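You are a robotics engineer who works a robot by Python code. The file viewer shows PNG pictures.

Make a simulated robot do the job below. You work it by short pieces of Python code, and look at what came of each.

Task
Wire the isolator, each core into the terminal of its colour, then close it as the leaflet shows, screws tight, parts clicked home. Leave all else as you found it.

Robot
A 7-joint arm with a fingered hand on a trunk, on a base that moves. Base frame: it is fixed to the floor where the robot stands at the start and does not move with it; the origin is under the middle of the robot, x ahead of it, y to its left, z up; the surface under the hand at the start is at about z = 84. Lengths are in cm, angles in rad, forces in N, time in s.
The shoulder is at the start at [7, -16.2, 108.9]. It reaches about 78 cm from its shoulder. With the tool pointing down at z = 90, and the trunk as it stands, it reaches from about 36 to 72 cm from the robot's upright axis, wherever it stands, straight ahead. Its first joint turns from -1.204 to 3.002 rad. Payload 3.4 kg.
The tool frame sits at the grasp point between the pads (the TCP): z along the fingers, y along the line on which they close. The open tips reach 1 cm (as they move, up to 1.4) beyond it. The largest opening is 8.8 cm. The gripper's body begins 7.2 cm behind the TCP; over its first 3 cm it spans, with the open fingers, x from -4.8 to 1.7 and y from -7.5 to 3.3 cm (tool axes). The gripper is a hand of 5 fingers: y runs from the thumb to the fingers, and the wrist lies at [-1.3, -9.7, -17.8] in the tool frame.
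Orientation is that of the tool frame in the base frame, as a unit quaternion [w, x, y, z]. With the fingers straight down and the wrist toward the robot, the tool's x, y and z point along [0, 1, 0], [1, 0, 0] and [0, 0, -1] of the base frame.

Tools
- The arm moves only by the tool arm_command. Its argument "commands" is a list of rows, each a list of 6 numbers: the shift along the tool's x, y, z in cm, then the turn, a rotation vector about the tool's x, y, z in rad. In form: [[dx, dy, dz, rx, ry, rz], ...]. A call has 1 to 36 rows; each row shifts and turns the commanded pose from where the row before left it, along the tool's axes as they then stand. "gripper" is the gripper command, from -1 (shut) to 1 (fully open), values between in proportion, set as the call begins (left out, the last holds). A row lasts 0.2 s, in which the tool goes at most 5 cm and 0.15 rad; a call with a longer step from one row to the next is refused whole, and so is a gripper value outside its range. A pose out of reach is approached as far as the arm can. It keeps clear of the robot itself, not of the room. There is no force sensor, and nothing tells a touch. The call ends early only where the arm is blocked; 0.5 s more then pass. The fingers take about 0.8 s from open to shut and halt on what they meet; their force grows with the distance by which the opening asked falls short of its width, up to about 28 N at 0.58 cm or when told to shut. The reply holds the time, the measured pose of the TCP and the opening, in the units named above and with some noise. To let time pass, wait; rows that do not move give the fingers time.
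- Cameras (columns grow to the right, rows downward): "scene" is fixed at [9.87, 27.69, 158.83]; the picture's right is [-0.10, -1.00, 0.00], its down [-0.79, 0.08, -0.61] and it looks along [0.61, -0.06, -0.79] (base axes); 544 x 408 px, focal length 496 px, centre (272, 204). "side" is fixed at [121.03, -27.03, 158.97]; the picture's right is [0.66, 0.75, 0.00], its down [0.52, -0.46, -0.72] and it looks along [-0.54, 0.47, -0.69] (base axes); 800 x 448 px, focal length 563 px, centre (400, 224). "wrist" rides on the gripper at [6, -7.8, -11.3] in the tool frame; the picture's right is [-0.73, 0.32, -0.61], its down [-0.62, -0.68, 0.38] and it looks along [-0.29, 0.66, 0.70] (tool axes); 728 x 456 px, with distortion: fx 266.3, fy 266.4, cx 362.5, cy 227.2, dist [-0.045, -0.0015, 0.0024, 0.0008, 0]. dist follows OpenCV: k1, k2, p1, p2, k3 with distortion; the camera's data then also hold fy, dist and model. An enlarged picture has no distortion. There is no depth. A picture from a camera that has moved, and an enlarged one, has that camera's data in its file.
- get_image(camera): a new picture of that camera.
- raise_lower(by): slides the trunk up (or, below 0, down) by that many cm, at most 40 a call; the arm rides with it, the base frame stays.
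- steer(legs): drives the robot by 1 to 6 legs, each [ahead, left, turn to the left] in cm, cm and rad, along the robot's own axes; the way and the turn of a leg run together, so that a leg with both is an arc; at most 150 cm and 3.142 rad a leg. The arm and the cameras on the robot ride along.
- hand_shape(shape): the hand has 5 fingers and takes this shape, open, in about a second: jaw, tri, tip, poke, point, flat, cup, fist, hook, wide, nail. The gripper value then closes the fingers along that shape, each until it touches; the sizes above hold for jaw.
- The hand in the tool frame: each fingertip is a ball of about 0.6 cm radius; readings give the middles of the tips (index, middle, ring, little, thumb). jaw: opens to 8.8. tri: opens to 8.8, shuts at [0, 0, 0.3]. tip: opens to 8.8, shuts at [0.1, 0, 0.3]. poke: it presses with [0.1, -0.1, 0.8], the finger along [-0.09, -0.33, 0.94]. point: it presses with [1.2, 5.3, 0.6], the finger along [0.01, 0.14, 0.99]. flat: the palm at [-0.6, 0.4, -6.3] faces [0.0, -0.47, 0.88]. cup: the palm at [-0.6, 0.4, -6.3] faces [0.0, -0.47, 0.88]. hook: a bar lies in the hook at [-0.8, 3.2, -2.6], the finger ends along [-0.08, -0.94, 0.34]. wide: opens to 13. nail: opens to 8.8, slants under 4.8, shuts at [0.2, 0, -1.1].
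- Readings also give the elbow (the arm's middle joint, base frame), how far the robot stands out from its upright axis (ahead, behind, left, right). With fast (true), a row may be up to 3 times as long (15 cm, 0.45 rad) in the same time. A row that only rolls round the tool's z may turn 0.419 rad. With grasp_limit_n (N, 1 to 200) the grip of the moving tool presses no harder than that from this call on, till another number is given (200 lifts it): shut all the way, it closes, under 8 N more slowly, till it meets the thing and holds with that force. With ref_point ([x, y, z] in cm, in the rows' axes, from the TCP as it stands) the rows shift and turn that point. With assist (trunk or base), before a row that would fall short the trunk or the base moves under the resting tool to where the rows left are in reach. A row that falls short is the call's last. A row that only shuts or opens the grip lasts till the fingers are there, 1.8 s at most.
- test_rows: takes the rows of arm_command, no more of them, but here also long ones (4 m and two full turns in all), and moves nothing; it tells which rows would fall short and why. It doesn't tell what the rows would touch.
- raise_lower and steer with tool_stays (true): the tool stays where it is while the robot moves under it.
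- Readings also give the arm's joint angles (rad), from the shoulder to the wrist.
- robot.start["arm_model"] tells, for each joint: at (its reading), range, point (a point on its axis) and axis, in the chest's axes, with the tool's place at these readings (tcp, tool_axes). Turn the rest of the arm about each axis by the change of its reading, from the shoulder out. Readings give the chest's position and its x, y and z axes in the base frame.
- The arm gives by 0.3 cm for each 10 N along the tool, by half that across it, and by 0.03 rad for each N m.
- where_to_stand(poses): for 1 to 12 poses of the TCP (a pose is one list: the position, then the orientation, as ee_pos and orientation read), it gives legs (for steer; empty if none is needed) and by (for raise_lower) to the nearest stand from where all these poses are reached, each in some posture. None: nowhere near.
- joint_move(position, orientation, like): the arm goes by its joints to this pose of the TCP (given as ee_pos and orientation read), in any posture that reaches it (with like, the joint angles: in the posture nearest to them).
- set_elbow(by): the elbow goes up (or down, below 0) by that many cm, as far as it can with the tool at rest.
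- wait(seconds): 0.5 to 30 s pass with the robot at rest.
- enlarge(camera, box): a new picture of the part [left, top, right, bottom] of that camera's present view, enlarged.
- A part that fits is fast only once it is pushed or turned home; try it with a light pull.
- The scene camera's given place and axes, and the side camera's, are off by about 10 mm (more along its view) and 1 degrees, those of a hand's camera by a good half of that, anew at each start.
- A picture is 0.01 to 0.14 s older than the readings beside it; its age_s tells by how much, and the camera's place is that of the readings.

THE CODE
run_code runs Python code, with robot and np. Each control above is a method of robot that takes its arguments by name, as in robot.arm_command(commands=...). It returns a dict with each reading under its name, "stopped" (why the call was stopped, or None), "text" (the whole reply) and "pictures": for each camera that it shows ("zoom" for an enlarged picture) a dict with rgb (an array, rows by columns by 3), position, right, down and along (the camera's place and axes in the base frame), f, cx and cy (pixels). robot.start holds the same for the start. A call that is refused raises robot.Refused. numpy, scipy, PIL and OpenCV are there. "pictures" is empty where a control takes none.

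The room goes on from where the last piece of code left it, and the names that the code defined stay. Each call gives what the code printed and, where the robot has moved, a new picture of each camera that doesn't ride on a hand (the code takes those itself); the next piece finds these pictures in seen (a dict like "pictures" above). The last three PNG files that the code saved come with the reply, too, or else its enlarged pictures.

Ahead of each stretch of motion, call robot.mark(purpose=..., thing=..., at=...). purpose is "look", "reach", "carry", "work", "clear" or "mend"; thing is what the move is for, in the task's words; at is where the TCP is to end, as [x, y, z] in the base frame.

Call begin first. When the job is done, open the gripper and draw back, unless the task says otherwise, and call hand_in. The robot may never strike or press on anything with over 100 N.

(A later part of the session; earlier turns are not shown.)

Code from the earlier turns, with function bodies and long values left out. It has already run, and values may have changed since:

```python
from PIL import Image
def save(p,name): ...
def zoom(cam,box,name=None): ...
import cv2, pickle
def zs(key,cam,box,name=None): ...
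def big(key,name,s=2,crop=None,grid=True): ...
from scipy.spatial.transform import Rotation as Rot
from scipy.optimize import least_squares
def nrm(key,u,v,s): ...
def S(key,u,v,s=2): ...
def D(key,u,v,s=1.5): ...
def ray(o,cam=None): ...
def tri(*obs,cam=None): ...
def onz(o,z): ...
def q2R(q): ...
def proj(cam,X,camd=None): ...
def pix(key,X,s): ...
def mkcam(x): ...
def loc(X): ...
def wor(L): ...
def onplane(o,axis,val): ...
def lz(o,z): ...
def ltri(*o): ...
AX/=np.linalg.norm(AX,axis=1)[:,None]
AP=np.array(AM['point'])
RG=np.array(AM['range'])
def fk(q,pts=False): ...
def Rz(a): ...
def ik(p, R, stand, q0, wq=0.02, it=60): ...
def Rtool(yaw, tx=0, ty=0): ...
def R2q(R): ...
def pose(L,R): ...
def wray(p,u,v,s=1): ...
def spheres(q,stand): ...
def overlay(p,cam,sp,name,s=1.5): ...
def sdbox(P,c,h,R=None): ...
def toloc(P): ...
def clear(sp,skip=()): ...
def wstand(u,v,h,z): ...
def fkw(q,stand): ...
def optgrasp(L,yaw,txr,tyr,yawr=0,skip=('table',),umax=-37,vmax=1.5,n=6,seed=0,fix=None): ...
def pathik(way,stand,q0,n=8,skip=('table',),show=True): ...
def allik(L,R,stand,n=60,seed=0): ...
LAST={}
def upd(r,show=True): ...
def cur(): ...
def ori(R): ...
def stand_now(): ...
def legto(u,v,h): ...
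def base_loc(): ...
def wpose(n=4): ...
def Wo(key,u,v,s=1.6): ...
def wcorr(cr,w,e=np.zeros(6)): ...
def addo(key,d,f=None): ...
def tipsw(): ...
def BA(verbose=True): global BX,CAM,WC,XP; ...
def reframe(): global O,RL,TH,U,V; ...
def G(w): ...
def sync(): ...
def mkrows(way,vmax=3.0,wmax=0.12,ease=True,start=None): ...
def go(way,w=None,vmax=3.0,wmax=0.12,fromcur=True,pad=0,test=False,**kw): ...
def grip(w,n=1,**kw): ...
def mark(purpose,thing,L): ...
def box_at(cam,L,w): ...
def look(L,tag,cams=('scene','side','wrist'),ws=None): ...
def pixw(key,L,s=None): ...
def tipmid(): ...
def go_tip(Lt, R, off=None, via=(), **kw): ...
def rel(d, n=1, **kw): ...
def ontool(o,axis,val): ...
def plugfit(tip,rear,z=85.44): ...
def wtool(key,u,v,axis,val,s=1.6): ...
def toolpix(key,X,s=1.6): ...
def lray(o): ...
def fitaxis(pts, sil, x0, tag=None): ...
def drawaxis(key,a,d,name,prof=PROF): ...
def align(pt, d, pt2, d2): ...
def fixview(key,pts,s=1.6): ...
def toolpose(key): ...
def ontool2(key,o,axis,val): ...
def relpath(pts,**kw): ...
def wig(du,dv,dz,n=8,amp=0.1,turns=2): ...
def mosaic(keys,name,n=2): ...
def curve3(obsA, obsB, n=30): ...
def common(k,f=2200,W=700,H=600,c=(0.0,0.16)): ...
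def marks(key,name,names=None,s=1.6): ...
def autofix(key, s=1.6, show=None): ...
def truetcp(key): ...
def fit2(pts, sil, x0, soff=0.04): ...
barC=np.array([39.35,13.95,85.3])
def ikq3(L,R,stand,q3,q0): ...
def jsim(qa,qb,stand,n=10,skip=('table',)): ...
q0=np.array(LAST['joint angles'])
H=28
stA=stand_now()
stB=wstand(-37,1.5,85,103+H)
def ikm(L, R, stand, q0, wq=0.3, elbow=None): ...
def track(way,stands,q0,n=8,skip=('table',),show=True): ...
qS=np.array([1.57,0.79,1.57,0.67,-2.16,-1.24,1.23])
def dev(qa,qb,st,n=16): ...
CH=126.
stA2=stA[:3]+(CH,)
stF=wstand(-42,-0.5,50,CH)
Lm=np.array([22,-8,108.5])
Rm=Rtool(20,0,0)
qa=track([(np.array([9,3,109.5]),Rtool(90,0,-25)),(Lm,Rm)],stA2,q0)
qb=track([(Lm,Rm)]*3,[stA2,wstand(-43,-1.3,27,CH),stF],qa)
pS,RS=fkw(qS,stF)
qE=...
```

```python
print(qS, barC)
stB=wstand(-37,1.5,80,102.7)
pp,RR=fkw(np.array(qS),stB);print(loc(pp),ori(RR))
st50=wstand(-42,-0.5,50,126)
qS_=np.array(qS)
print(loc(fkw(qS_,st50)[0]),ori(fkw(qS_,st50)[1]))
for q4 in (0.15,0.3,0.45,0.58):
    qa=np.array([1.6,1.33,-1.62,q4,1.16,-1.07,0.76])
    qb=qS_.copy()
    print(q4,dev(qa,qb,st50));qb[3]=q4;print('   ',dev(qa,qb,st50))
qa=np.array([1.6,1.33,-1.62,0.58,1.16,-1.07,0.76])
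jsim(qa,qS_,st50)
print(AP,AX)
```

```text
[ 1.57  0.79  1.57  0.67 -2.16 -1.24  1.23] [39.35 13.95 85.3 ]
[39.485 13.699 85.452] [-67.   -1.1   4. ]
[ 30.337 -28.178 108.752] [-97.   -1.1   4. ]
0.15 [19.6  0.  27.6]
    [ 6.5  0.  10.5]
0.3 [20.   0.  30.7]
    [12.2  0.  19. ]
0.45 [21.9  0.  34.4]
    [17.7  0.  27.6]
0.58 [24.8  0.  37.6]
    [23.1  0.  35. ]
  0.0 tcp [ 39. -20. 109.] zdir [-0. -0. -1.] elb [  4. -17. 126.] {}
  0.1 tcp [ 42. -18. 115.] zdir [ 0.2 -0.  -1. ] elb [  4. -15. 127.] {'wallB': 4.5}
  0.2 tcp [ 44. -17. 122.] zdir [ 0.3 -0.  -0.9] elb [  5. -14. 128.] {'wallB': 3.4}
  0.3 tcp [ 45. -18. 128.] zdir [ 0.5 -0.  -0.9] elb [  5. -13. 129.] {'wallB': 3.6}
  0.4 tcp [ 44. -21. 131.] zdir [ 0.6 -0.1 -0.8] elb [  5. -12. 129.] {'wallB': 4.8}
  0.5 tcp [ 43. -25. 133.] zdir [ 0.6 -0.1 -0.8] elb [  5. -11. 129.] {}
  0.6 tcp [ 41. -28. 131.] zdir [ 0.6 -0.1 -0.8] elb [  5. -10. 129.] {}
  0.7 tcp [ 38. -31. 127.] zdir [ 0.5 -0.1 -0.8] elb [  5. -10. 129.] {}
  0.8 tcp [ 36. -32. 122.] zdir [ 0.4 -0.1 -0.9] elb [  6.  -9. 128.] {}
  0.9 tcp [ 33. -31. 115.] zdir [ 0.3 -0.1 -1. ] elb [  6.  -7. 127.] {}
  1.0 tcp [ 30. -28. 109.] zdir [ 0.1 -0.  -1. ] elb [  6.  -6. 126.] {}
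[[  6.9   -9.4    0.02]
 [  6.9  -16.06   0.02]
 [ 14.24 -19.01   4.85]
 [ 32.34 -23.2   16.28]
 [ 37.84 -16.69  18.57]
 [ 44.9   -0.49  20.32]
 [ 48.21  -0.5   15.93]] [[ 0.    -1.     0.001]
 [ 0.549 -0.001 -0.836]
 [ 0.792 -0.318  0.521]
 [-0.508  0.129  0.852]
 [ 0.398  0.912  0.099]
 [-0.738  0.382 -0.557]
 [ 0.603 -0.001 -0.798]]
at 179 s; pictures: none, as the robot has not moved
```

```python
for c in ('scene','side'):
    p=robot.get_image(camera=c)['pictures'][c]
    Image.fromarray(cv2.resize(np.asarray(p['rgb']).astype(np.uint8),None,fx=2,fy=2,interpolation=cv2.INTER_CUBIC)).save(c+'.png')
s0=list(stand_now());s0[3]=126.3;s0=tuple(s0)
q0=np.array(LAST['joint angles'])
for L,yaw in (([24,-12,109],0),([25,-14,109],0),([26,-14,109],-15),([25,-20,109],-30)):
    R=Rtool(yaw,0,0)
    qa=track([([9,3,109],Rtool(94,0,-25)),(L,R)],s0,ikm([9,3,109],Rtool(94,0,-25),s0,q0)[0],n=12)
    qb,e,P=ikq3(L,R,s0,1.57,[1.57,1.7,1.57,qa[3],-2.0,-1.1,qa[6]])
    print('    left',qb.round(2),round(e,3),dev(qa,qb,s0))
```

```text
[ 24 -12 109] q [ 1.57  0.51 -1.56  1.2   1.1  -1.12  0.85] err 0.00 elbow [ -7. -29. 127.] {}
    left [ 1.59 -0.38  1.57  0.83  1.83  1.11  2.67] 3.226 [ 60.9   0.  173.6]
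   [ 25 -14 109] q [ 1.58  0.52 -1.57  1.13  1.14 -1.08  0.77] err 0.00 elbow [ -7. -29. 127.] {}
    left [ 1.59 -0.38  1.57  0.9   1.88  1.09  2.59] 2.084 [ 60.8   0.  173.8]
   [ 26 -14 109] q [ 1.55  0.43 -1.52  1.03  1.   -1.22  1.01] err 0.00 elbow [ -6. -26. 126.] {}
    left [ 1.59 -0.38  1.58  0.81  1.65  1.01  2.98] 2.02 [ 56.9   0.  176.1]
   [ 25 -20 109] q [ 1.53  0.52 -1.47  1.08  0.91 -1.36  1.19] err 0.00 elbow [ -7. -29. 126.] {}
    left [ 1.62 -0.38  1.65  1.02  1.63  0.95  2.98] 2.368 [ 60.1   0.  175.8]
at 179 s; pictures: scene.png, side.png
```

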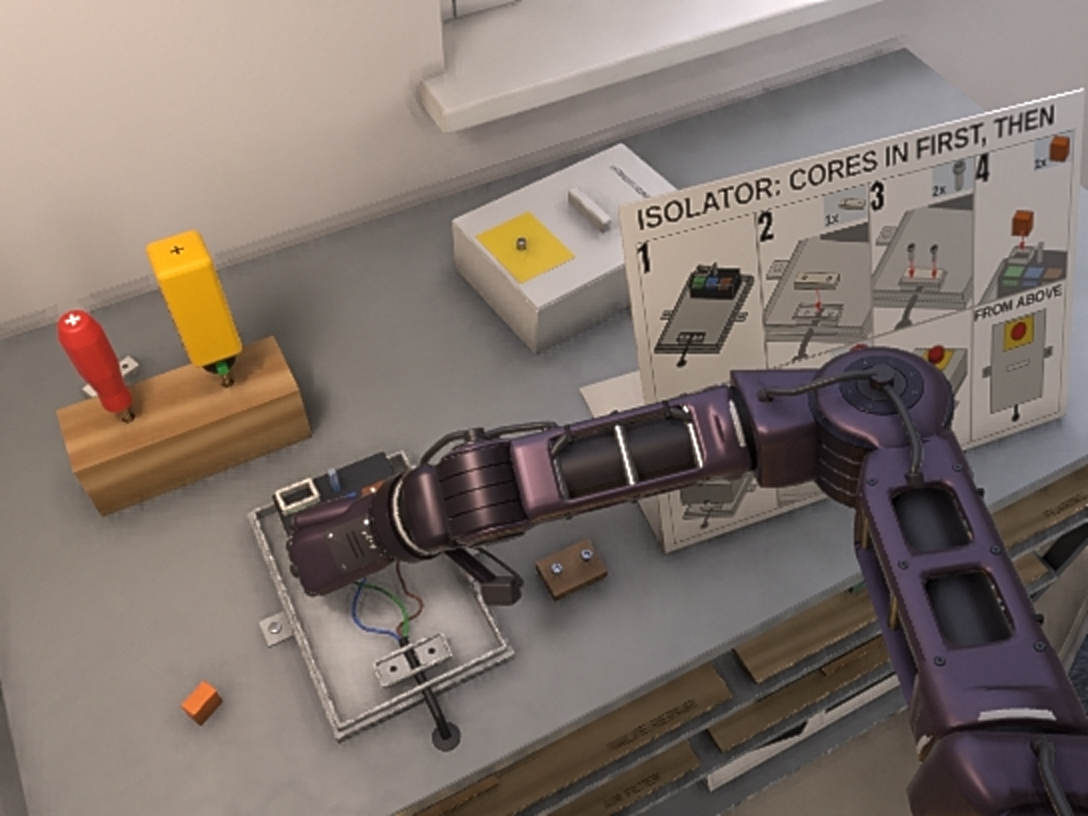

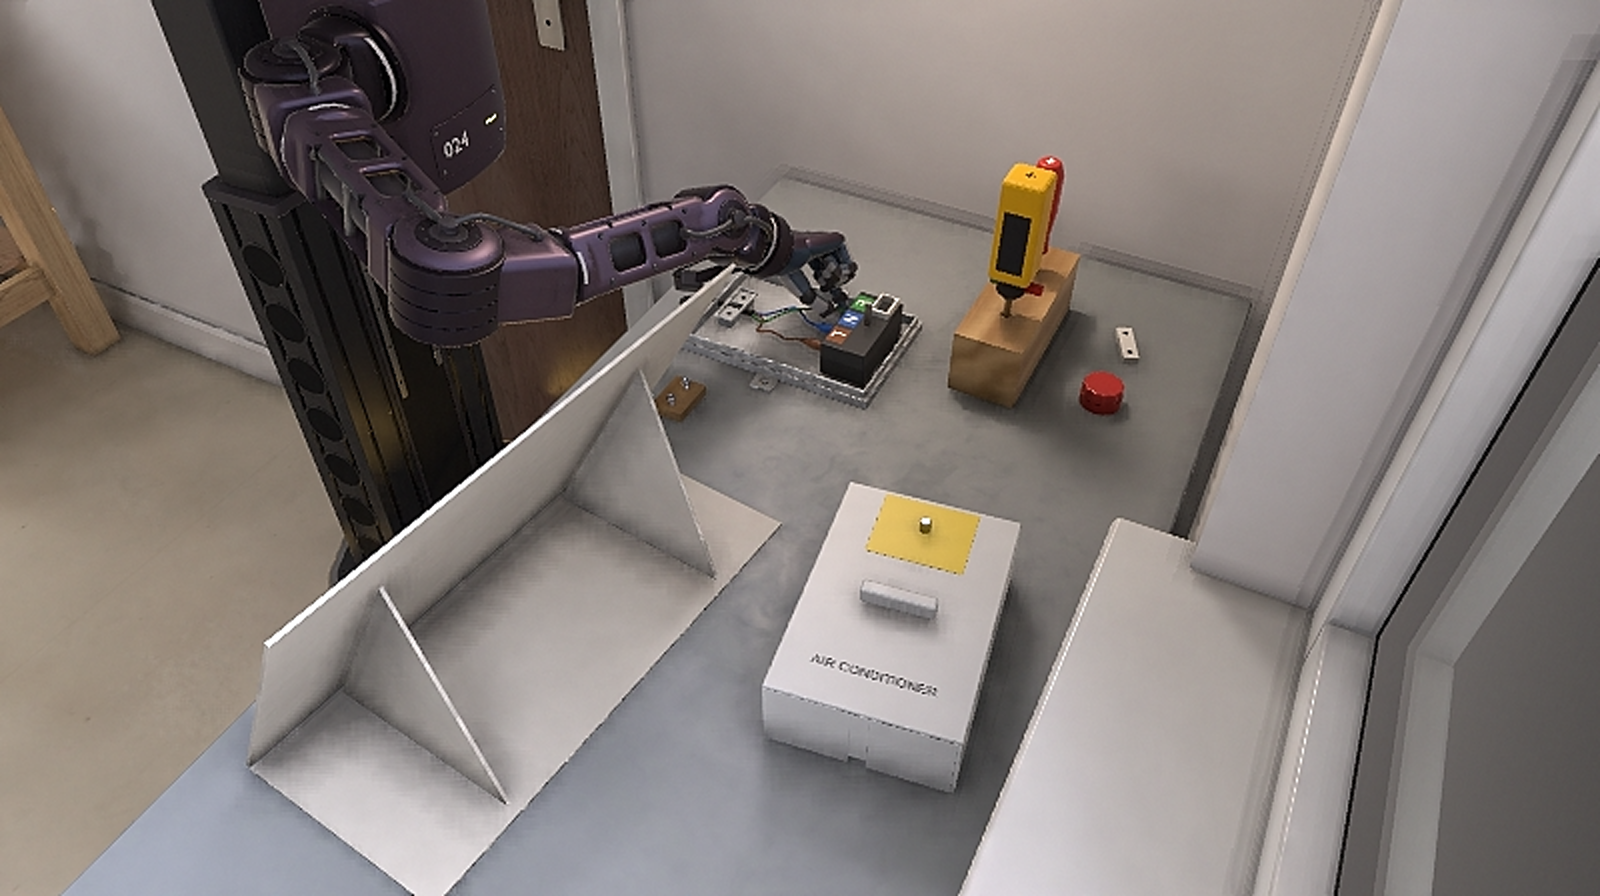

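```python
for L,yaw in (([31,-20,109],0),([32,-20,109],0),([32.5,-20,109],0),([30,-24,109],-30),([31,-24,109],-30)):
    R=Rtool(yaw,0,0)
    qa=track([([9,3,109],Rtool(94,0,-25)),(L,R)],s0,ikm([9,3,109],Rtool(94,0,-25),s0,q0)[0],n=12)
    qb,e,P=ikq3(L,R,s0,1.57,[1.57,-0.1,1.57,qa[3],-2.0,-1.1,qa[6]])
    print('    left',qb.round(2),round(e,3),dev(qa,qb,s0))
for q4 in (0.04,0.1,0.2,0.3,0.4,0.5,0.67):
    P=fk(np.array([1.57,0,-1.57,q4,1.2,-1.1,.8]),True)[2];print(q4,np.linalg.norm(P[5]-P[1]).round(2))
```

```text
[ 31 -20 109] q [ 1.57  0.23 -1.51  0.25  1.46 -0.94  0.09] err 0.00 elbow [ -5. -20. 127.] {}
    left [ 1.58  0.01  1.57  0.24 -1.43 -0.94 -0.23] 0.0 [ 9.4  0.  13. ]
   [ 32 -20 109] q [ 1.57  0.21 -1.51  0.2   1.47 -0.91  0.07] err 0.74 elbow [ -5. -20. 126.] {}
    left [ 1.57  0.02  1.57  0.2  -1.44 -0.91 -0.21] 0.739 [ 7.9  0.  12.3]
   [ 32.5 -20.  109. ] q [ 1.56  0.21 -1.52  0.2   1.47 -0.89  0.07] err 1.11 elbow [ -5. -20. 126.] {}
    left [ 1.57  0.02  1.57  0.2  -1.44 -0.9  -0.21] 1.114 [ 7.9  0.  13. ]
   [ 30 -24 109] q [ 1.56  0.3  -1.47  0.44  1.03 -1.12  0.81] err 0.00 elbow [ -5. -22. 126.] {}
    left [ 1.58 -0.1   1.57  0.44 -1.75 -0.95  0.3 ] 0.0 [16.5  0.  22.8]
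   [ 31 -24 109] q [ 1.56  0.19 -1.46  0.2   1.07 -1.05  0.69] err 0.45 elbow [ -5. -19. 127.] {}
    left [ 1.57  0.01  1.57  0.2  -1.84 -0.96  0.45] 0.449 [ 7.6  0.  11.5]
0.04 57.11
0.1 57.22
0.2 57.29
0.3 57.22
0.4 57.01
0.5 56.66
0.67 55.73
at 179 s; pictures: none, as the robot has not moved
```

```python
mark('clear','green core',[10.5,2.5,93])
relpath([[0.25,0,0],[0.25,0,0],[0.25,0,0],[0.25,0,0],[0.25,0,0]],gripper=G(1.35),grasp_limit_n=200)
go([([10.9,3.03,88.8],None,0.9),([10.0,2.5,93],Rtool(90,0,-25),2.0)])
look([10,1,86.5],'rel3',ws={'wrist':230})
```

```text
t 180.2 stop None L [11.221  3.006 86.693] ori [ 94.7  -1.5 -37.5] grip 1.35 q [ 1.48  0.6  -1.72  1.8   1.01 -0.55 -0.33] elb [ -8. -31. 106.]
t 182.4 stop None L [10.142  2.453 93.173] ori [ 89.9  -0.2 -25. ] grip 1.35 q [ 1.69  0.58 -1.7   1.76  1.48 -0.74 -0.41] elb [ -8. -31. 112.]
at 182 s; pictures: scene, side, a.png, b.png, c.png
```

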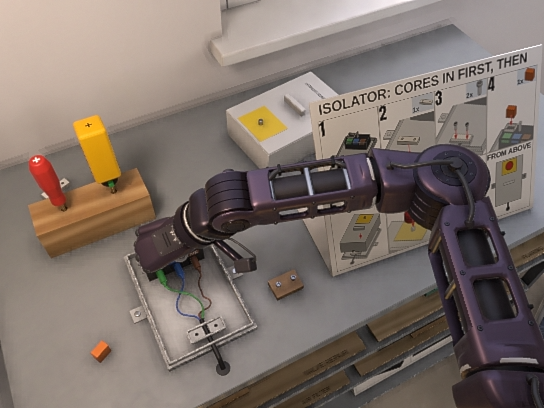

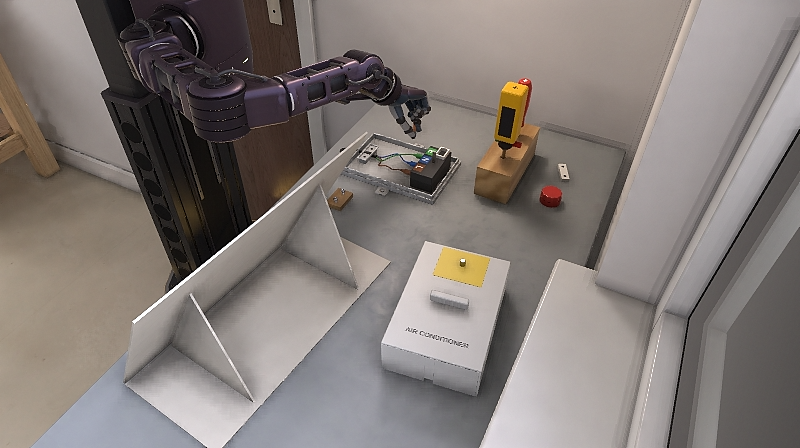

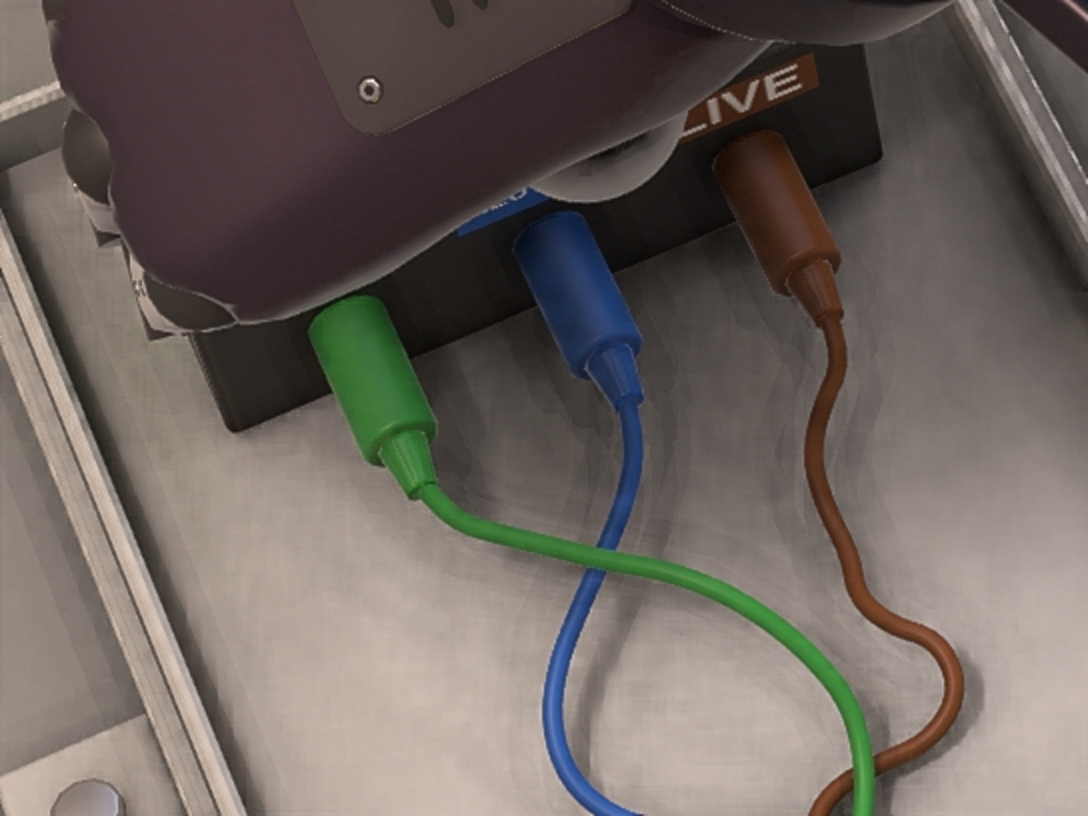

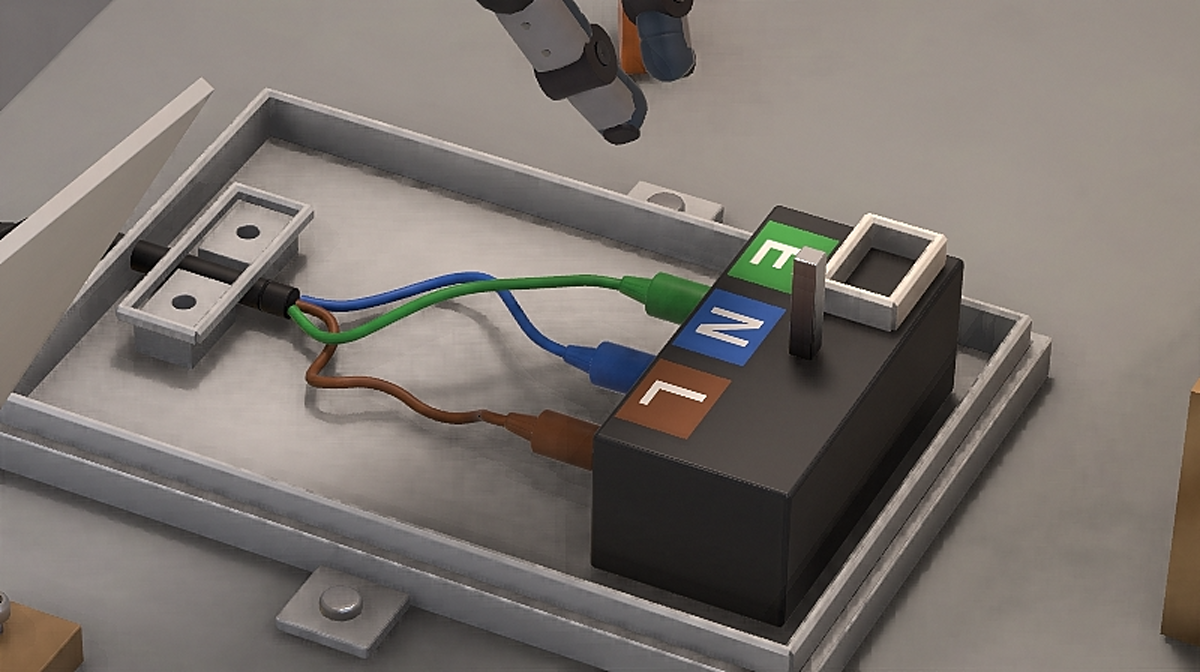

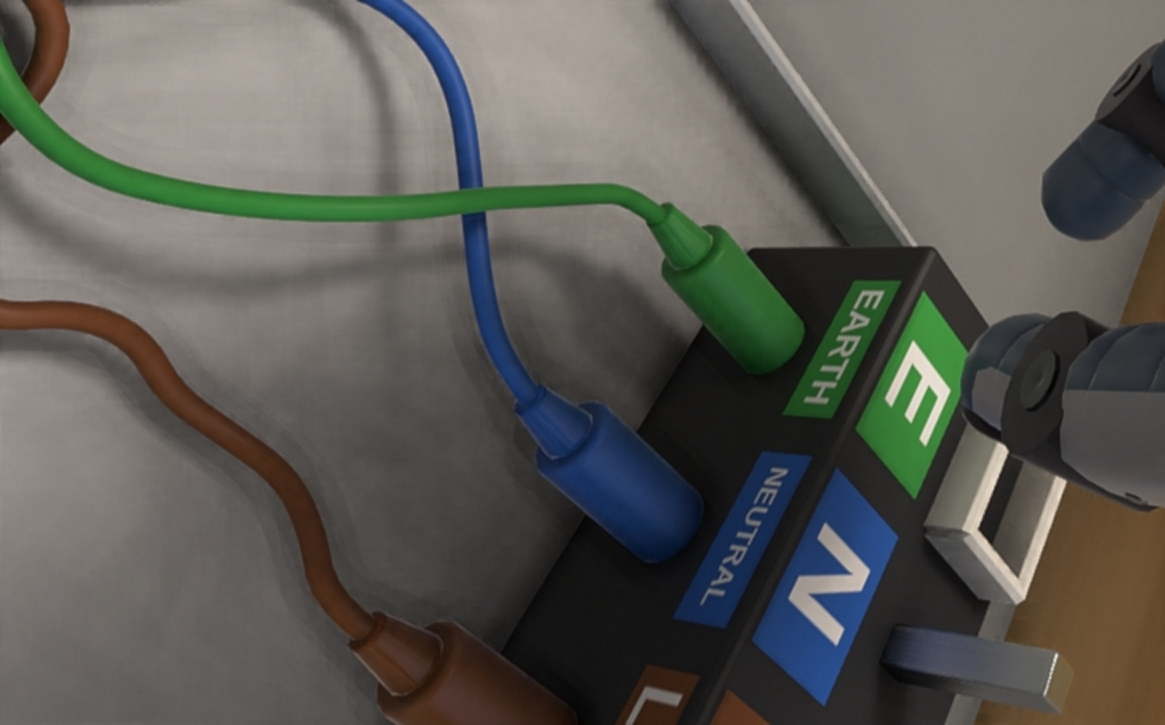

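```python
mark('reach','clamp bar',barC)
upd(robot.raise_lower(by=18))
s0=stand_now();print(s0)
q0=np.array(LAST['joint angles'])
for L,yaw in (([30.2,-14,110],-30),([30.5,-14,110],-30),([30.8,-14,110],-30),([31,-14,110],-20)):
    R=Rtool(yaw,0,0)
    qa=track([(loc(cur()[0]),cur()[1]),(L,R)],s0,q0,n=12)
    qb,e,P=ikq3(L,R,s0,1.57,[1.57,-0.1,1.57,qa[3],-2.0,-1.1,qa[6]])
    print('    left',qb.round(2),round(e,3),dev(qa,qb,s0))
    go([(L,R)],vmax=4,wmax=0.14,test=True)
```

```text
t 185.1 stop None L [ 10.075   2.448 111.163] ori [ 89.8  -0.3 -24.9] grip 1.35 q [ 1.69  0.58 -1.71  1.76  1.48 -0.73 -0.41] elb [ -8. -31. 130.]
(2.62, 14.42, np.float64(0.4445051988599046), 126.96)
   [ 30.2 -14.  110. ] q [ 1.58  0.02 -1.55  0.2   1.08 -1.13  0.87] err 0.17 elbow [ -5. -14. 127.] {}
    left [ 1.58 -0.17  1.57  0.2  -1.94 -1.03  0.65] 0.174 [ 7.8  0.  11.6]
18 every row is in reach
fingertips at the last pose, as now bent (base frame): [[76.8, 31.3, 109.6], [75.0, 30.7, 113.9], [74.6, 29.4, 114.6], [74.4, 28.4, 115.2], [74.2, 31.5, 109.8]]
   [ 30.5 -14.  110. ] q [ 1.58  0.02 -1.56  0.2   1.08 -1.12  0.87] err 0.39 elbow [ -5. -14. 127.] {}
    left [ 1.58 -0.17  1.57  0.2  -1.94 -1.03  0.65] 0.392 [ 7.9  0.  12. ]
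18 would fall short: row 18 (row 18: the arm is stretched; short by 0.3 cm and 0.017 rad; no clear posture reaches the last pose from here; it does with the base 10.0 cm ahead and 0.0 to the left; it does with the tool turned by [0.524, -0.07, 0.0] rad about the base axes; with assist the robot looks for a place from which the rows are in reach)
fingertips at the last pose, as now bent (base frame): [[77.0, 31.4, 109.6], [75.2, 30.9, 113.9], [74.8, 29.5, 114.6], [74.6, 28.6, 115.2], [74.5, 31.7, 109.8]]
   [ 30.8 -14.  110. ] q [ 1.58  0.02 -1.56  0.2   1.08 -1.11  0.87] err 0.61 elbow [ -5. -14. 127.] {}
    left [ 1.58 -0.16  1.57  0.2  -1.94 -1.02  0.65] 0.612 [ 7.9  0.  12.4]
18 would fall short: row 18 (row 18: the arm is stretched; short by 0.6 cm and 0.035 rad; no clear posture reaches the last pose from here; it does with the base 10.0 cm ahead and 0.0 to the left; it does with the tool turned by [0.524, -0.07, 0.0] rad about the base axes; with assist the robot looks for a place from which the rows are in reach)
fingertips at the last pose, as now bent (base frame): [[77.3, 31.5, 109.6], [75.5, 31.0, 113.9], [75.1, 29.6, 114.6], [74.9, 28.6, 115.2], [74.8, 31.8, 109.8]]
   [ 31 -14 110] q [ 1.58  0.05 -1.57  0.2   1.19 -1.04  0.66] err 0.25 elbow [ -5. -15. 127.] {}
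    left [ 1.58 -0.14  1.57  0.2  -1.82 -0.97  0.42] 0.246 [ 8.   0.  11.8]
16 every row is in reach
fingertips at the last pose, as now bent (base frame): [[77.5, 31.8, 109.6], [75.8, 31.0, 113.9], [75.7, 29.6, 114.6], [75.6, 28.6, 115.2], [74.9, 31.6, 109.8]]
at 185 s; pictures: scene, side
```

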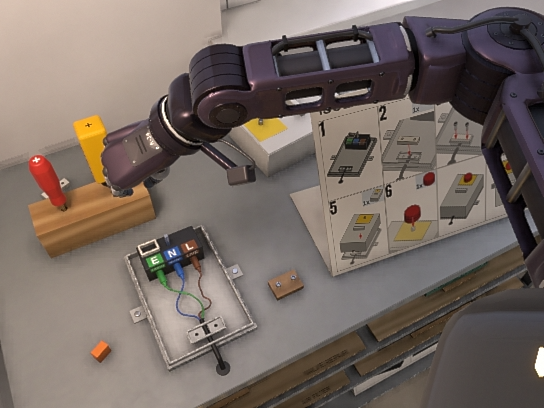

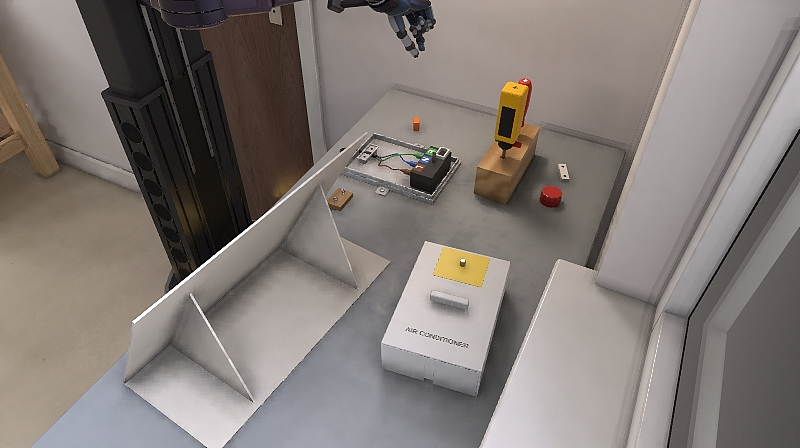

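```python
p=robot.get_image(camera='wrist')['pictures']['wrist']
Image.fromarray(cv2.resize(np.asarray(p['rgb']).astype(np.uint8),None,fx=1.6,fy=1.6,interpolation=cv2.INTER_CUBIC)).save('a.png')
zs('drv_s','scene',box_at('scene',[28.4,4.8,95],92));big('drv_s','b.png')
zs('drv_d','side',box_at('side',[28.4,4.8,95],134));big('drv_d','c.png',s=1.5)
for L in ([29.6,-14,110],[29.8,-14,110]):
    R=Rtool(-30,0,0)
    qa=track([(loc(cur()[0]),cur()[1]),(L,R)],s0,q0,n=12)
    qb,e,P=ikq3(L,R,s0,1.57,[1.57,-0.1,1.57,qa[3],-2.0,-1.1,qa[6]])
    print('    left',qb.round(2),round(e,3),dev(qa,qb,s0))
```

```text
[ 29.6 -14.  110. ] q [ 1.58  0.12 -1.57  0.43  1.05 -1.19  0.99] err 0.00 elbow [ -5. -17. 127.] {}
    left [ 1.58 -0.27  1.57  0.43 -1.87 -1.    0.51] 0.0 [16.7  0.  23.5]
   [ 29.8 -14.  110. ] q [ 1.58  0.09 -1.57  0.35  1.06 -1.17  0.95] err 0.00 elbow [ -5. -16. 127.] {}
    left [ 1.58 -0.24  1.57  0.35 -1.89 -1.01  0.56] 0.0 [13.7  0.  19.5]
at 185 s; pictures: a.png, b.png, c.png
```

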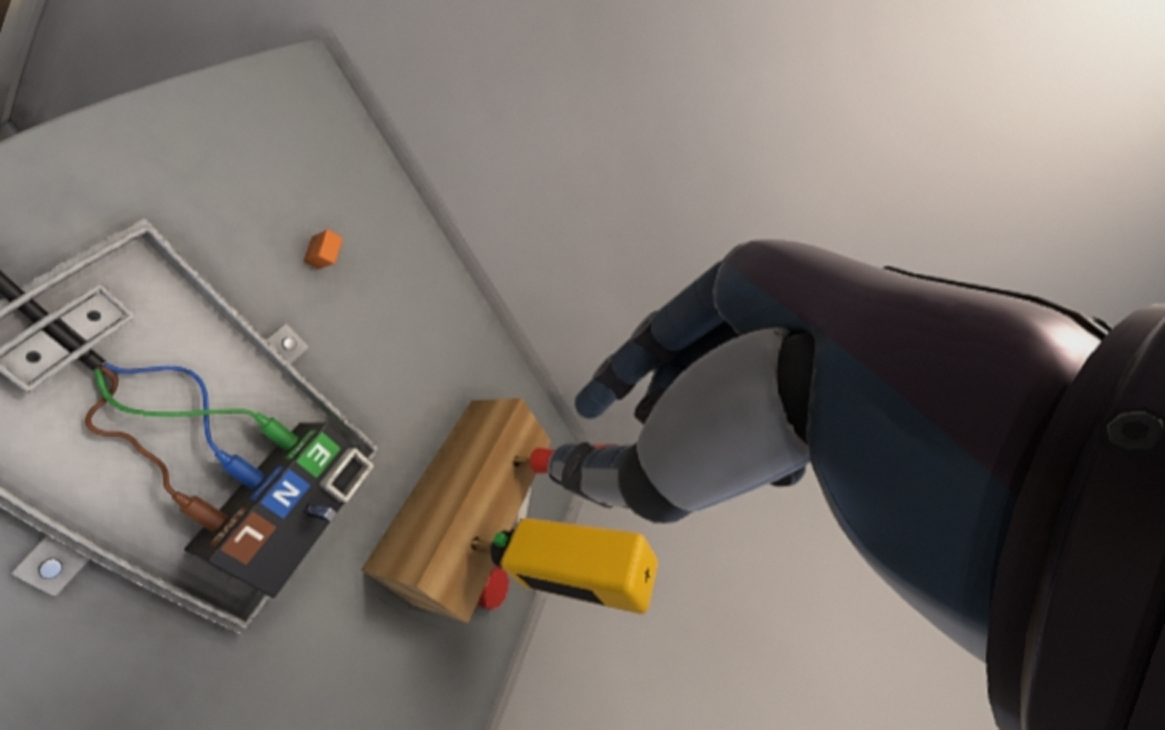

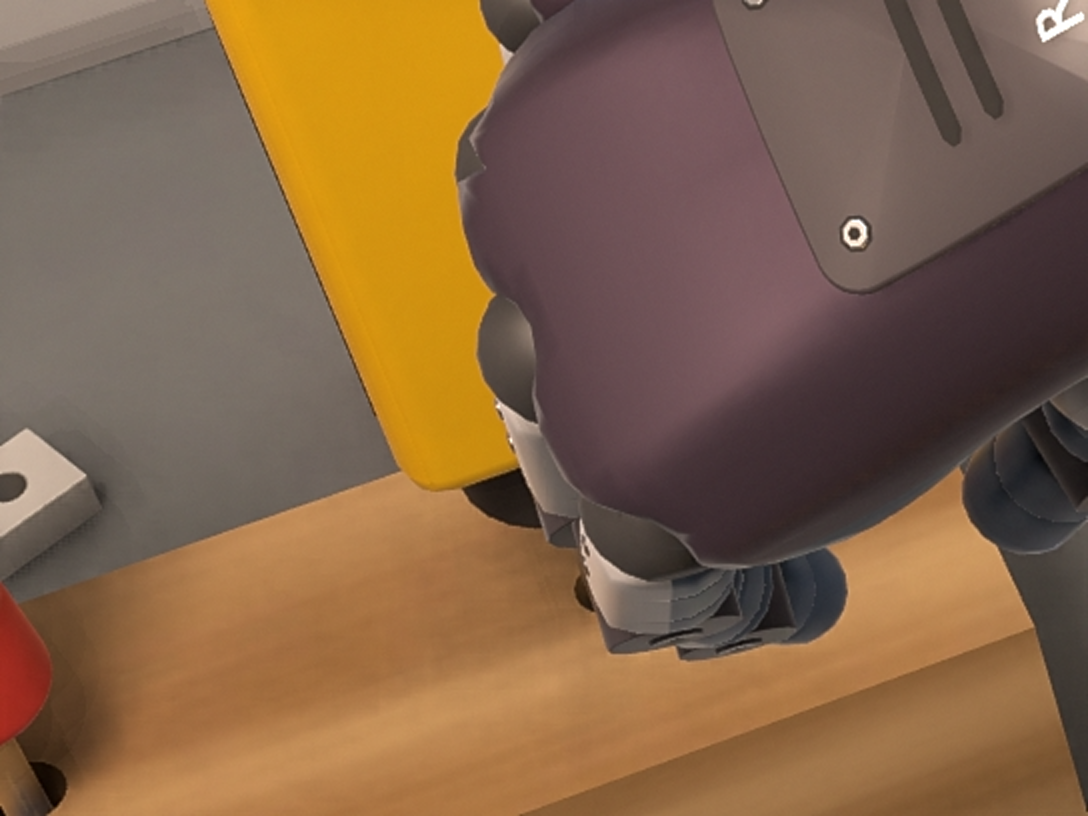

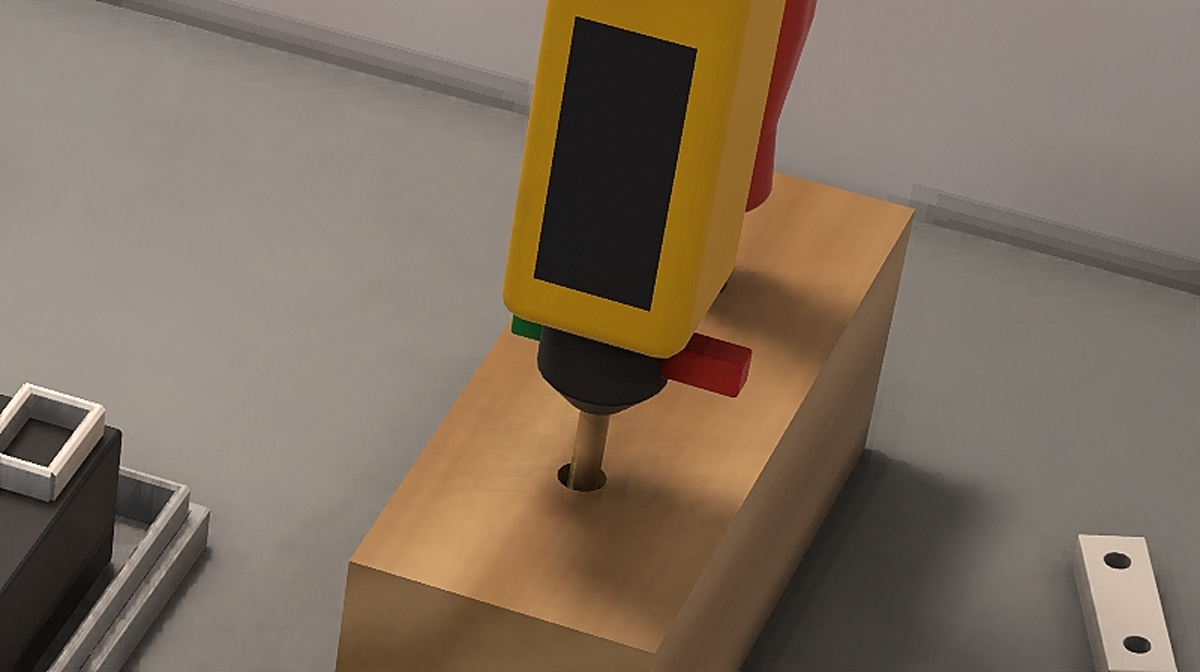

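```python
zs('drv_w','wrist',box_at('wrist',[28.4,4.8,98],130));big('drv_w','a.png',s=1.6)
go([([29.75,-14,110],Rtool(-30,0,0))],w=6.6,vmax=4,wmax=0.14)
s0=stand_now();qa=np.array(LAST['joint angles']);L,R=loc(cur()[0]),cur()[1]
print(loc(fkw(qa,s0)[0]),s0)
Lm,Rm=fkw(qa,s0)
qb,e,P=ikq3(loc(Lm),Rm,s0,1.57,[1.57,-0.1,1.57,qa[3],-2.0,-1.1,qa[6]])
print('    left',qb.round(2),round(e,3),dev(qa,qb,s0));jsim(qa,qb,s0)
p=robot.get_image(camera='wrist')['pictures']['wrist']
Image.fromarray(cv2.resize(np.asarray(p['rgb']).astype(np.uint8),None,fx=1.6,fy=1.6,interpolation=cv2.INTER_CUBIC)).save('b.png')
```

```text
t 189.2 stop None L [ 29.806 -13.776 109.963] ori [-29.8  -0.2   0. ] grip 6.44 q [ 1.57  0.12 -1.55  0.43  1.02 -1.19  0.99] elb [ -5. -17. 127.]
[ 29.776 -13.684 110.159] (2.64, 14.64, np.float64(0.4445051988599046), 127.27)
    left [ 1.58 -0.28  1.57  0.43 -1.87 -0.99  0.51] 0.0 [16.7  0.  23.8]
  0.0 tcp [ 30. -14. 110.] zdir [ 0. -0. -1.] elb [ -5. -17. 128.] {}
  0.1 tcp [ 32. -11. 115.] zdir [ 0.1  0.  -1. ] elb [ -5. -16. 128.] {}
  0.2 tcp [ 33. -10. 119.] zdir [ 0.2  0.  -1. ] elb [ -5. -15. 129.] {}
  0.3 tcp [ 34. -10. 123.] zdir [ 0.3  0.1 -0.9] elb [ -5. -14. 130.] {}
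  0.4 tcp [ 35. -11. 125.] zdir [ 0.4  0.1 -0.9] elb [ -5. -14. 130.] {}
  0.5 tcp [ 35. -13. 126.] zdir [ 0.4  0.1 -0.9] elb [ -5. -13. 130.] {}
  0.6 tcp [ 35. -15. 125.] zdir [ 0.4  0.  -0.9] elb [ -5. -13. 130.] {}
  0.7 tcp [ 34. -16. 123.] zdir [ 0.3  0.  -0.9] elb [ -5. -13. 130.] {}
  0.8 tcp [ 33. -16. 119.] zdir [ 0.2  0.  -1. ] elb [ -5. -12. 129.] {}
  0.9 tcp [ 32. -16. 115.] zdir [ 0.1  0.  -1. ] elb [ -5. -11. 129.] {}
  1.0 tcp [ 30. -14. 110.] zdir [ 0. -0. -1.] elb [ -6. -10. 128.] {}
at 189 s; pictures: scene, side, a.png, b.png
```

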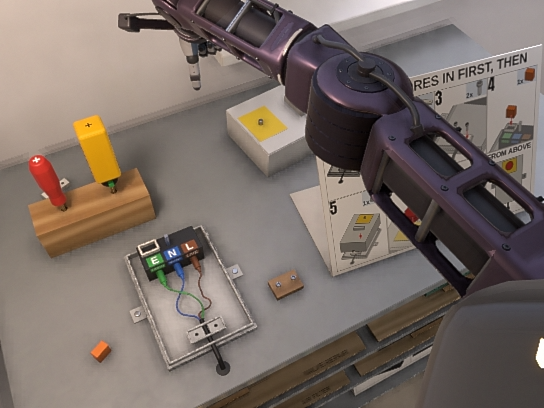

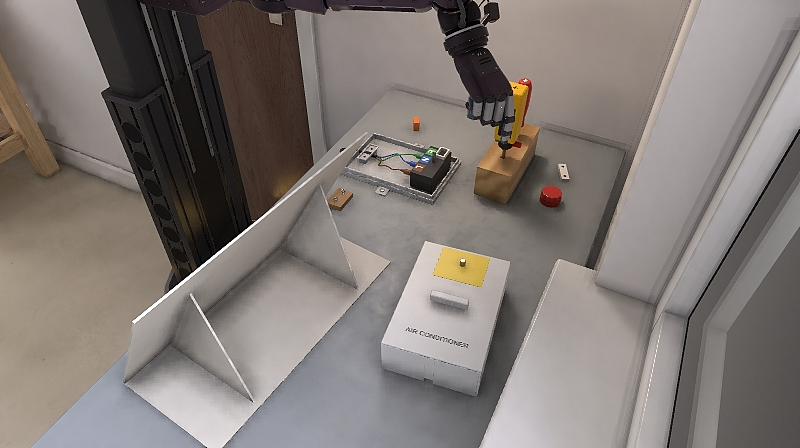

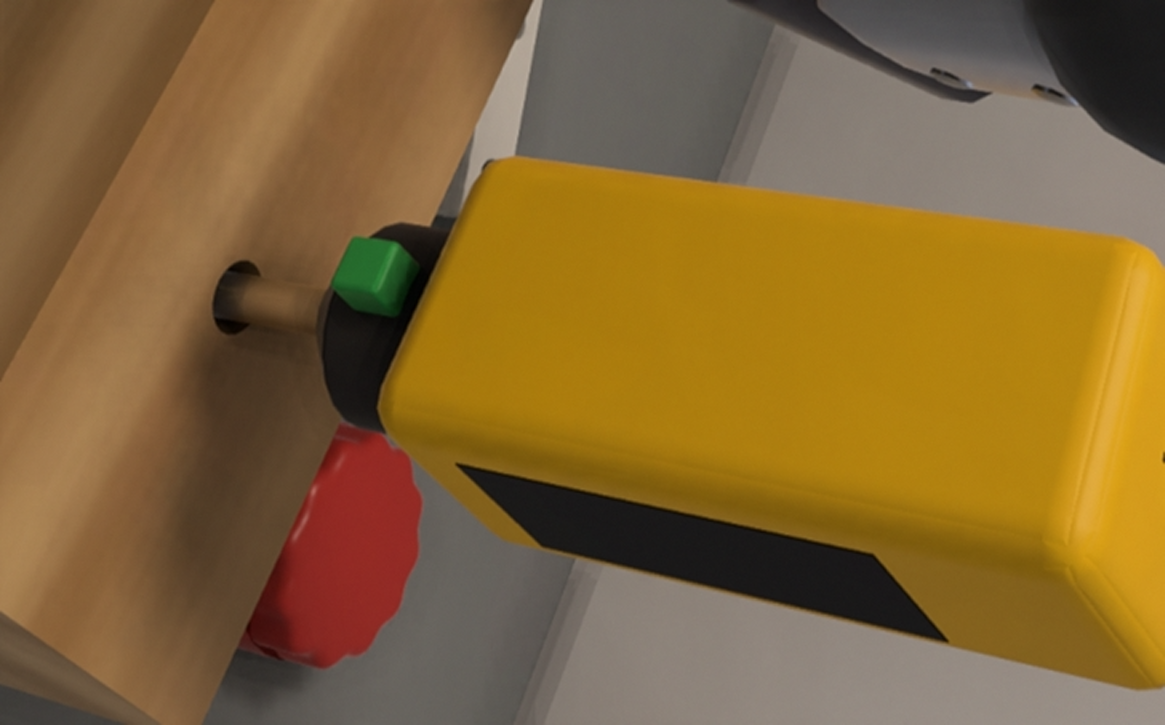

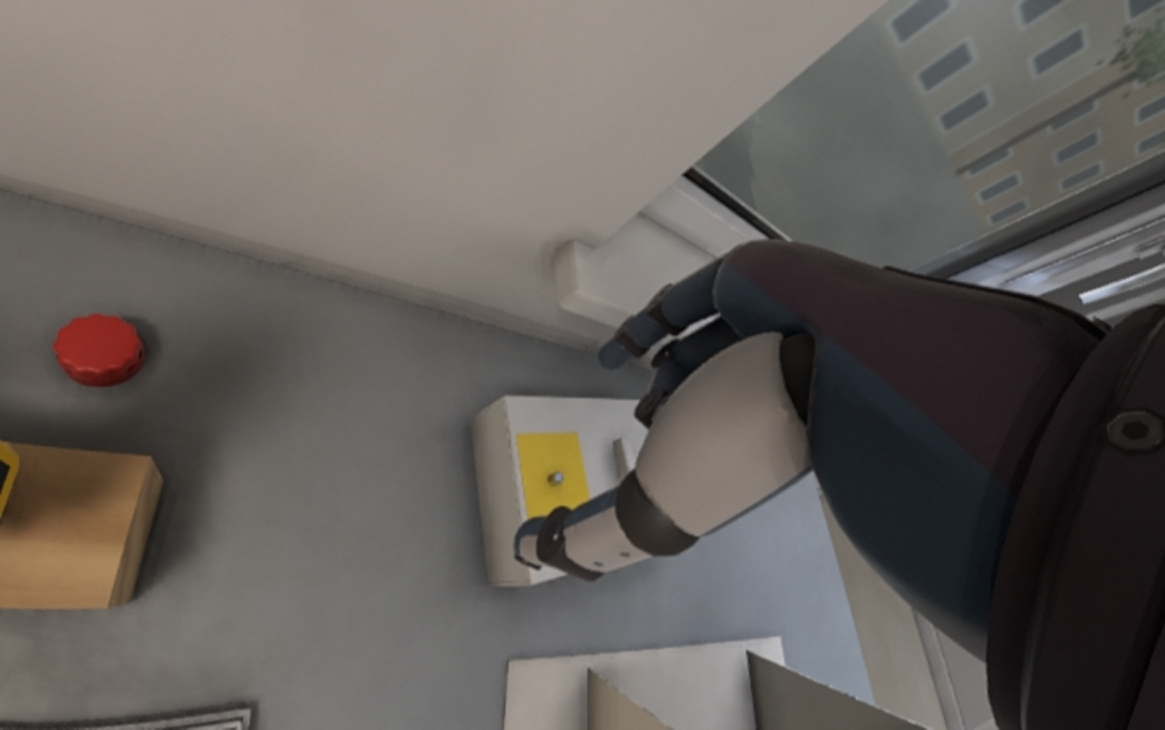

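```python
zs('knob_w1','wrist',box_at('wrist',[39.2,4.2,86],122));big('knob_w1','a.png',s=1.6)
zs('cov_w1','wrist',box_at('wrist',[32,-28,91],200));big('cov_w1','b.png',s=1.6)
qb=np.array([1.58,-0.22,1.57,0.43,-1.90,-1.01,0.6])
pb,Rb=fkw(qb,s0);print(loc(pb),ori(Rb),dev(qa,qb,s0))
try:
    r=upd(robot.joint_move(position=[float(x) for x in pb],orientation=[float(x) for x in R2q(Rb)],like=[float(x) for x in qb]))
except robot.Refused as e: print('refused',e)
```

```text
[ 29.759 -17.625 110.304] [-37.3  -0.3   1.3] [16.7  0.  24.3]
t 192.2 stop None L [ 29.974 -17.517 110.213] ori [-37.2  -0.    1.7] grip 6.44 q [ 1.4  -0.05  0.15  0.41 -0.55 -1.28  0.72] elb [ -5. -15. 125.]
at 192 s; pictures: scene, side, a.png, b.png
```

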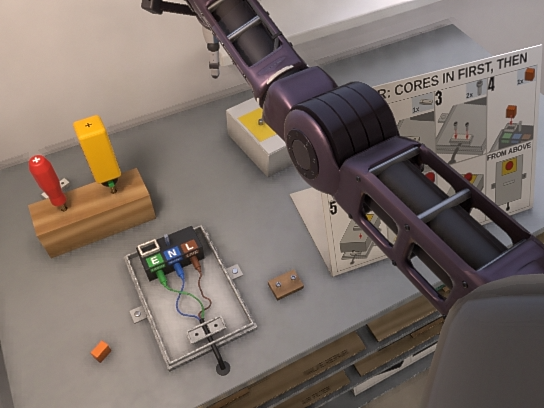

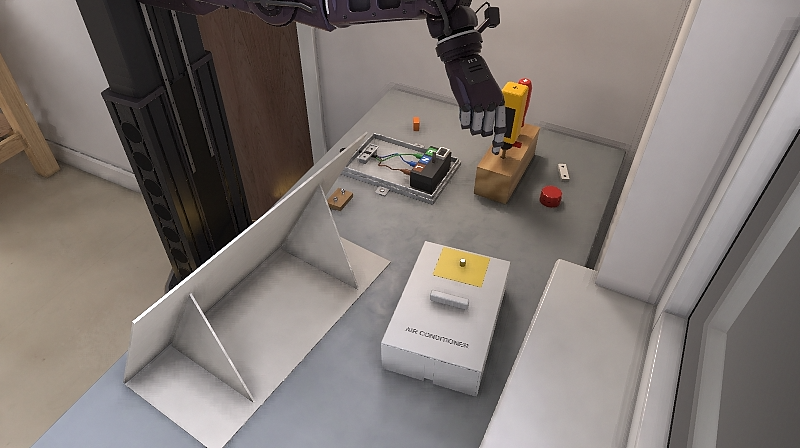

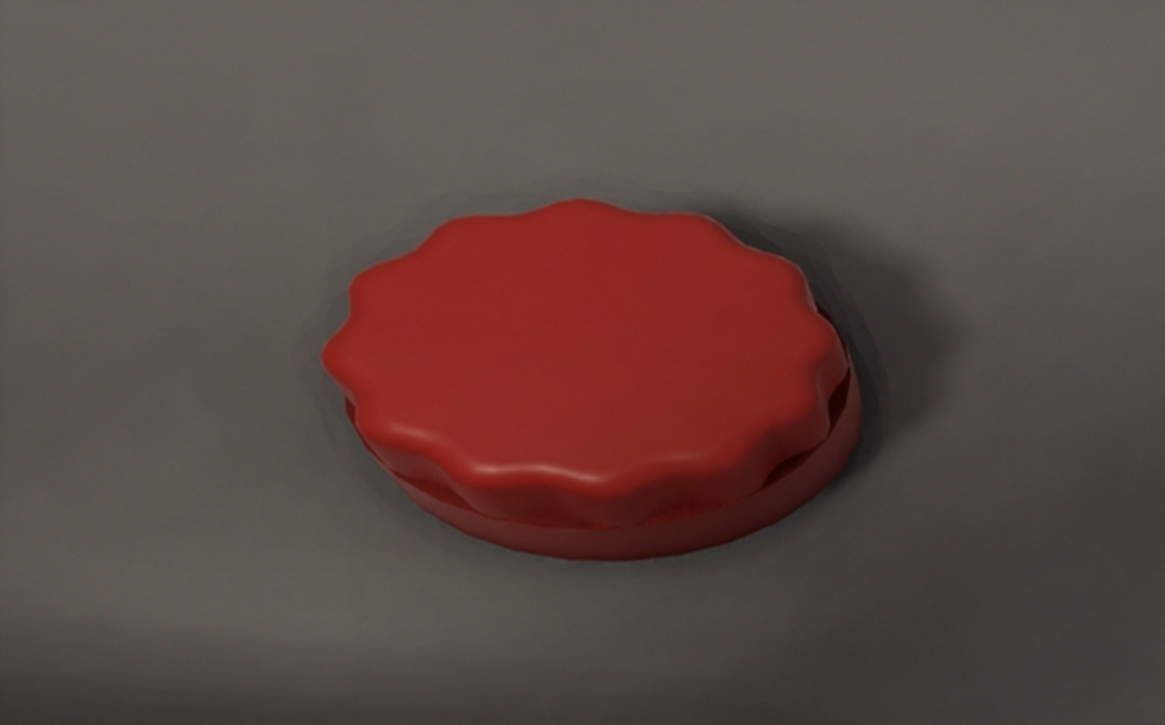

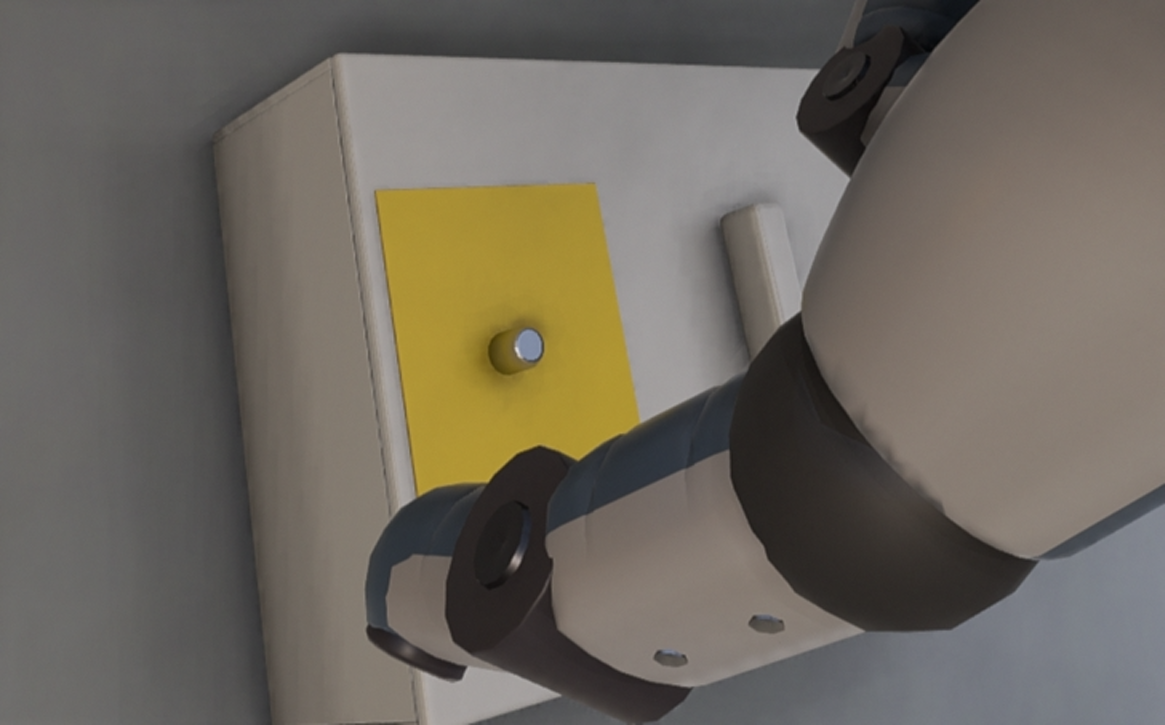

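```python
print(r['text'])
s0=stand_now();qa=np.array(LAST['joint angles']);Lm,Rm=fkw(qa,s0)
print('model elbow',loc(fk(qa,True)[2][3]@Rz(s0[2]).T+np.array([s0[0],s0[1],s0[3]])),loc(LAST['elbow']))
q=qa.copy()
for q3 in (-0.6,-0.3,0,0.15,0.3,0.6,0.9,1.2,1.57):
    qq,e,P=ikq3(loc(Lm),Rm,s0,q3,qa+np.array([0,0,q3-qa[2],0,-(q3-qa[2]),0,0]));print(q3,qq.round(2),round(e,3),loc(P[3]).round(2))
```

```text
time: 192.2
ee_pos: [76.61, 27.99, 110.1]
orientation: [-0.009, 0.793, 0.609, 0.012]
grip_width: 6.44
shape: tip
fingertips: [[-0.01, 3.76, 0.29], [-0.72, -0.43, -3.91], [-2.1, -0.52, -4.62], [-3.17, -0.64, -5.18], [0.03, -3.95, 0.22]]
joint angles: [1.395, -0.052, 0.147, 0.408, -0.552, -1.281, 0.717]
elbow: [43.28, 17.28, 124.66]
trunk travel left (down, up): [-76.0, 18.0]
robot x, y, heading: [2.18, 14.22, 0.442]
stands out: [77.0, 26.1, 26.1, 26.1]
chest position: [2.6, 14.47, 127.46]
chest axes: [[0.9028, 0.4301, -0.0014], [-0.4301, 0.9028, 0.0008], [0.0016, -0.0001, 1.0]]
model elbow [ -5.078 -14.759 125.012] [ -4.931 -14.832 124.773]
-0.6 [ 1.43  0.08 -0.6   0.41  0.15 -1.31  0.88] 0.0 [ -4.91 -16.87 125.5 ]
-0.3 [ 1.4   0.03 -0.3   0.41 -0.13 -1.31  0.81] 0.0 [ -4.97 -16.08 125.11]
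0 [ 1.39 -0.02  0.    0.41 -0.41 -1.3   0.75] 0.0 [ -5.04 -15.2  124.98]
0.15 [ 1.4  -0.05  0.15  0.41 -0.55 -1.28  0.72] 0.0 [ -5.08 -14.75 125.01]
0.3 [ 1.4  -0.08  0.3   0.41 -0.69 -1.26  0.69] 0.0 [ -5.11 -14.32 125.11]
0.6 [ 1.43 -0.13  0.6   0.41 -0.97 -1.21  0.64] 0.0 [ -5.18 -13.52 125.51]
0.9 [ 1.46 -0.17  0.9   0.41 -1.26 -1.15  0.61] 0.0 [ -5.24 -12.89 126.11]
1.2 [ 1.51 -0.2   1.2   0.41 -1.54 -1.09  0.6 ] 0.0 [ -5.28 -12.47 126.86]
1.57 [ 1.58 -0.21  1.57  0.41 -1.9  -1.01  0.61] 0.0 [ -5.31 -12.27 127.91]
at 192 s; pictures: none, as the robot has not moved
```

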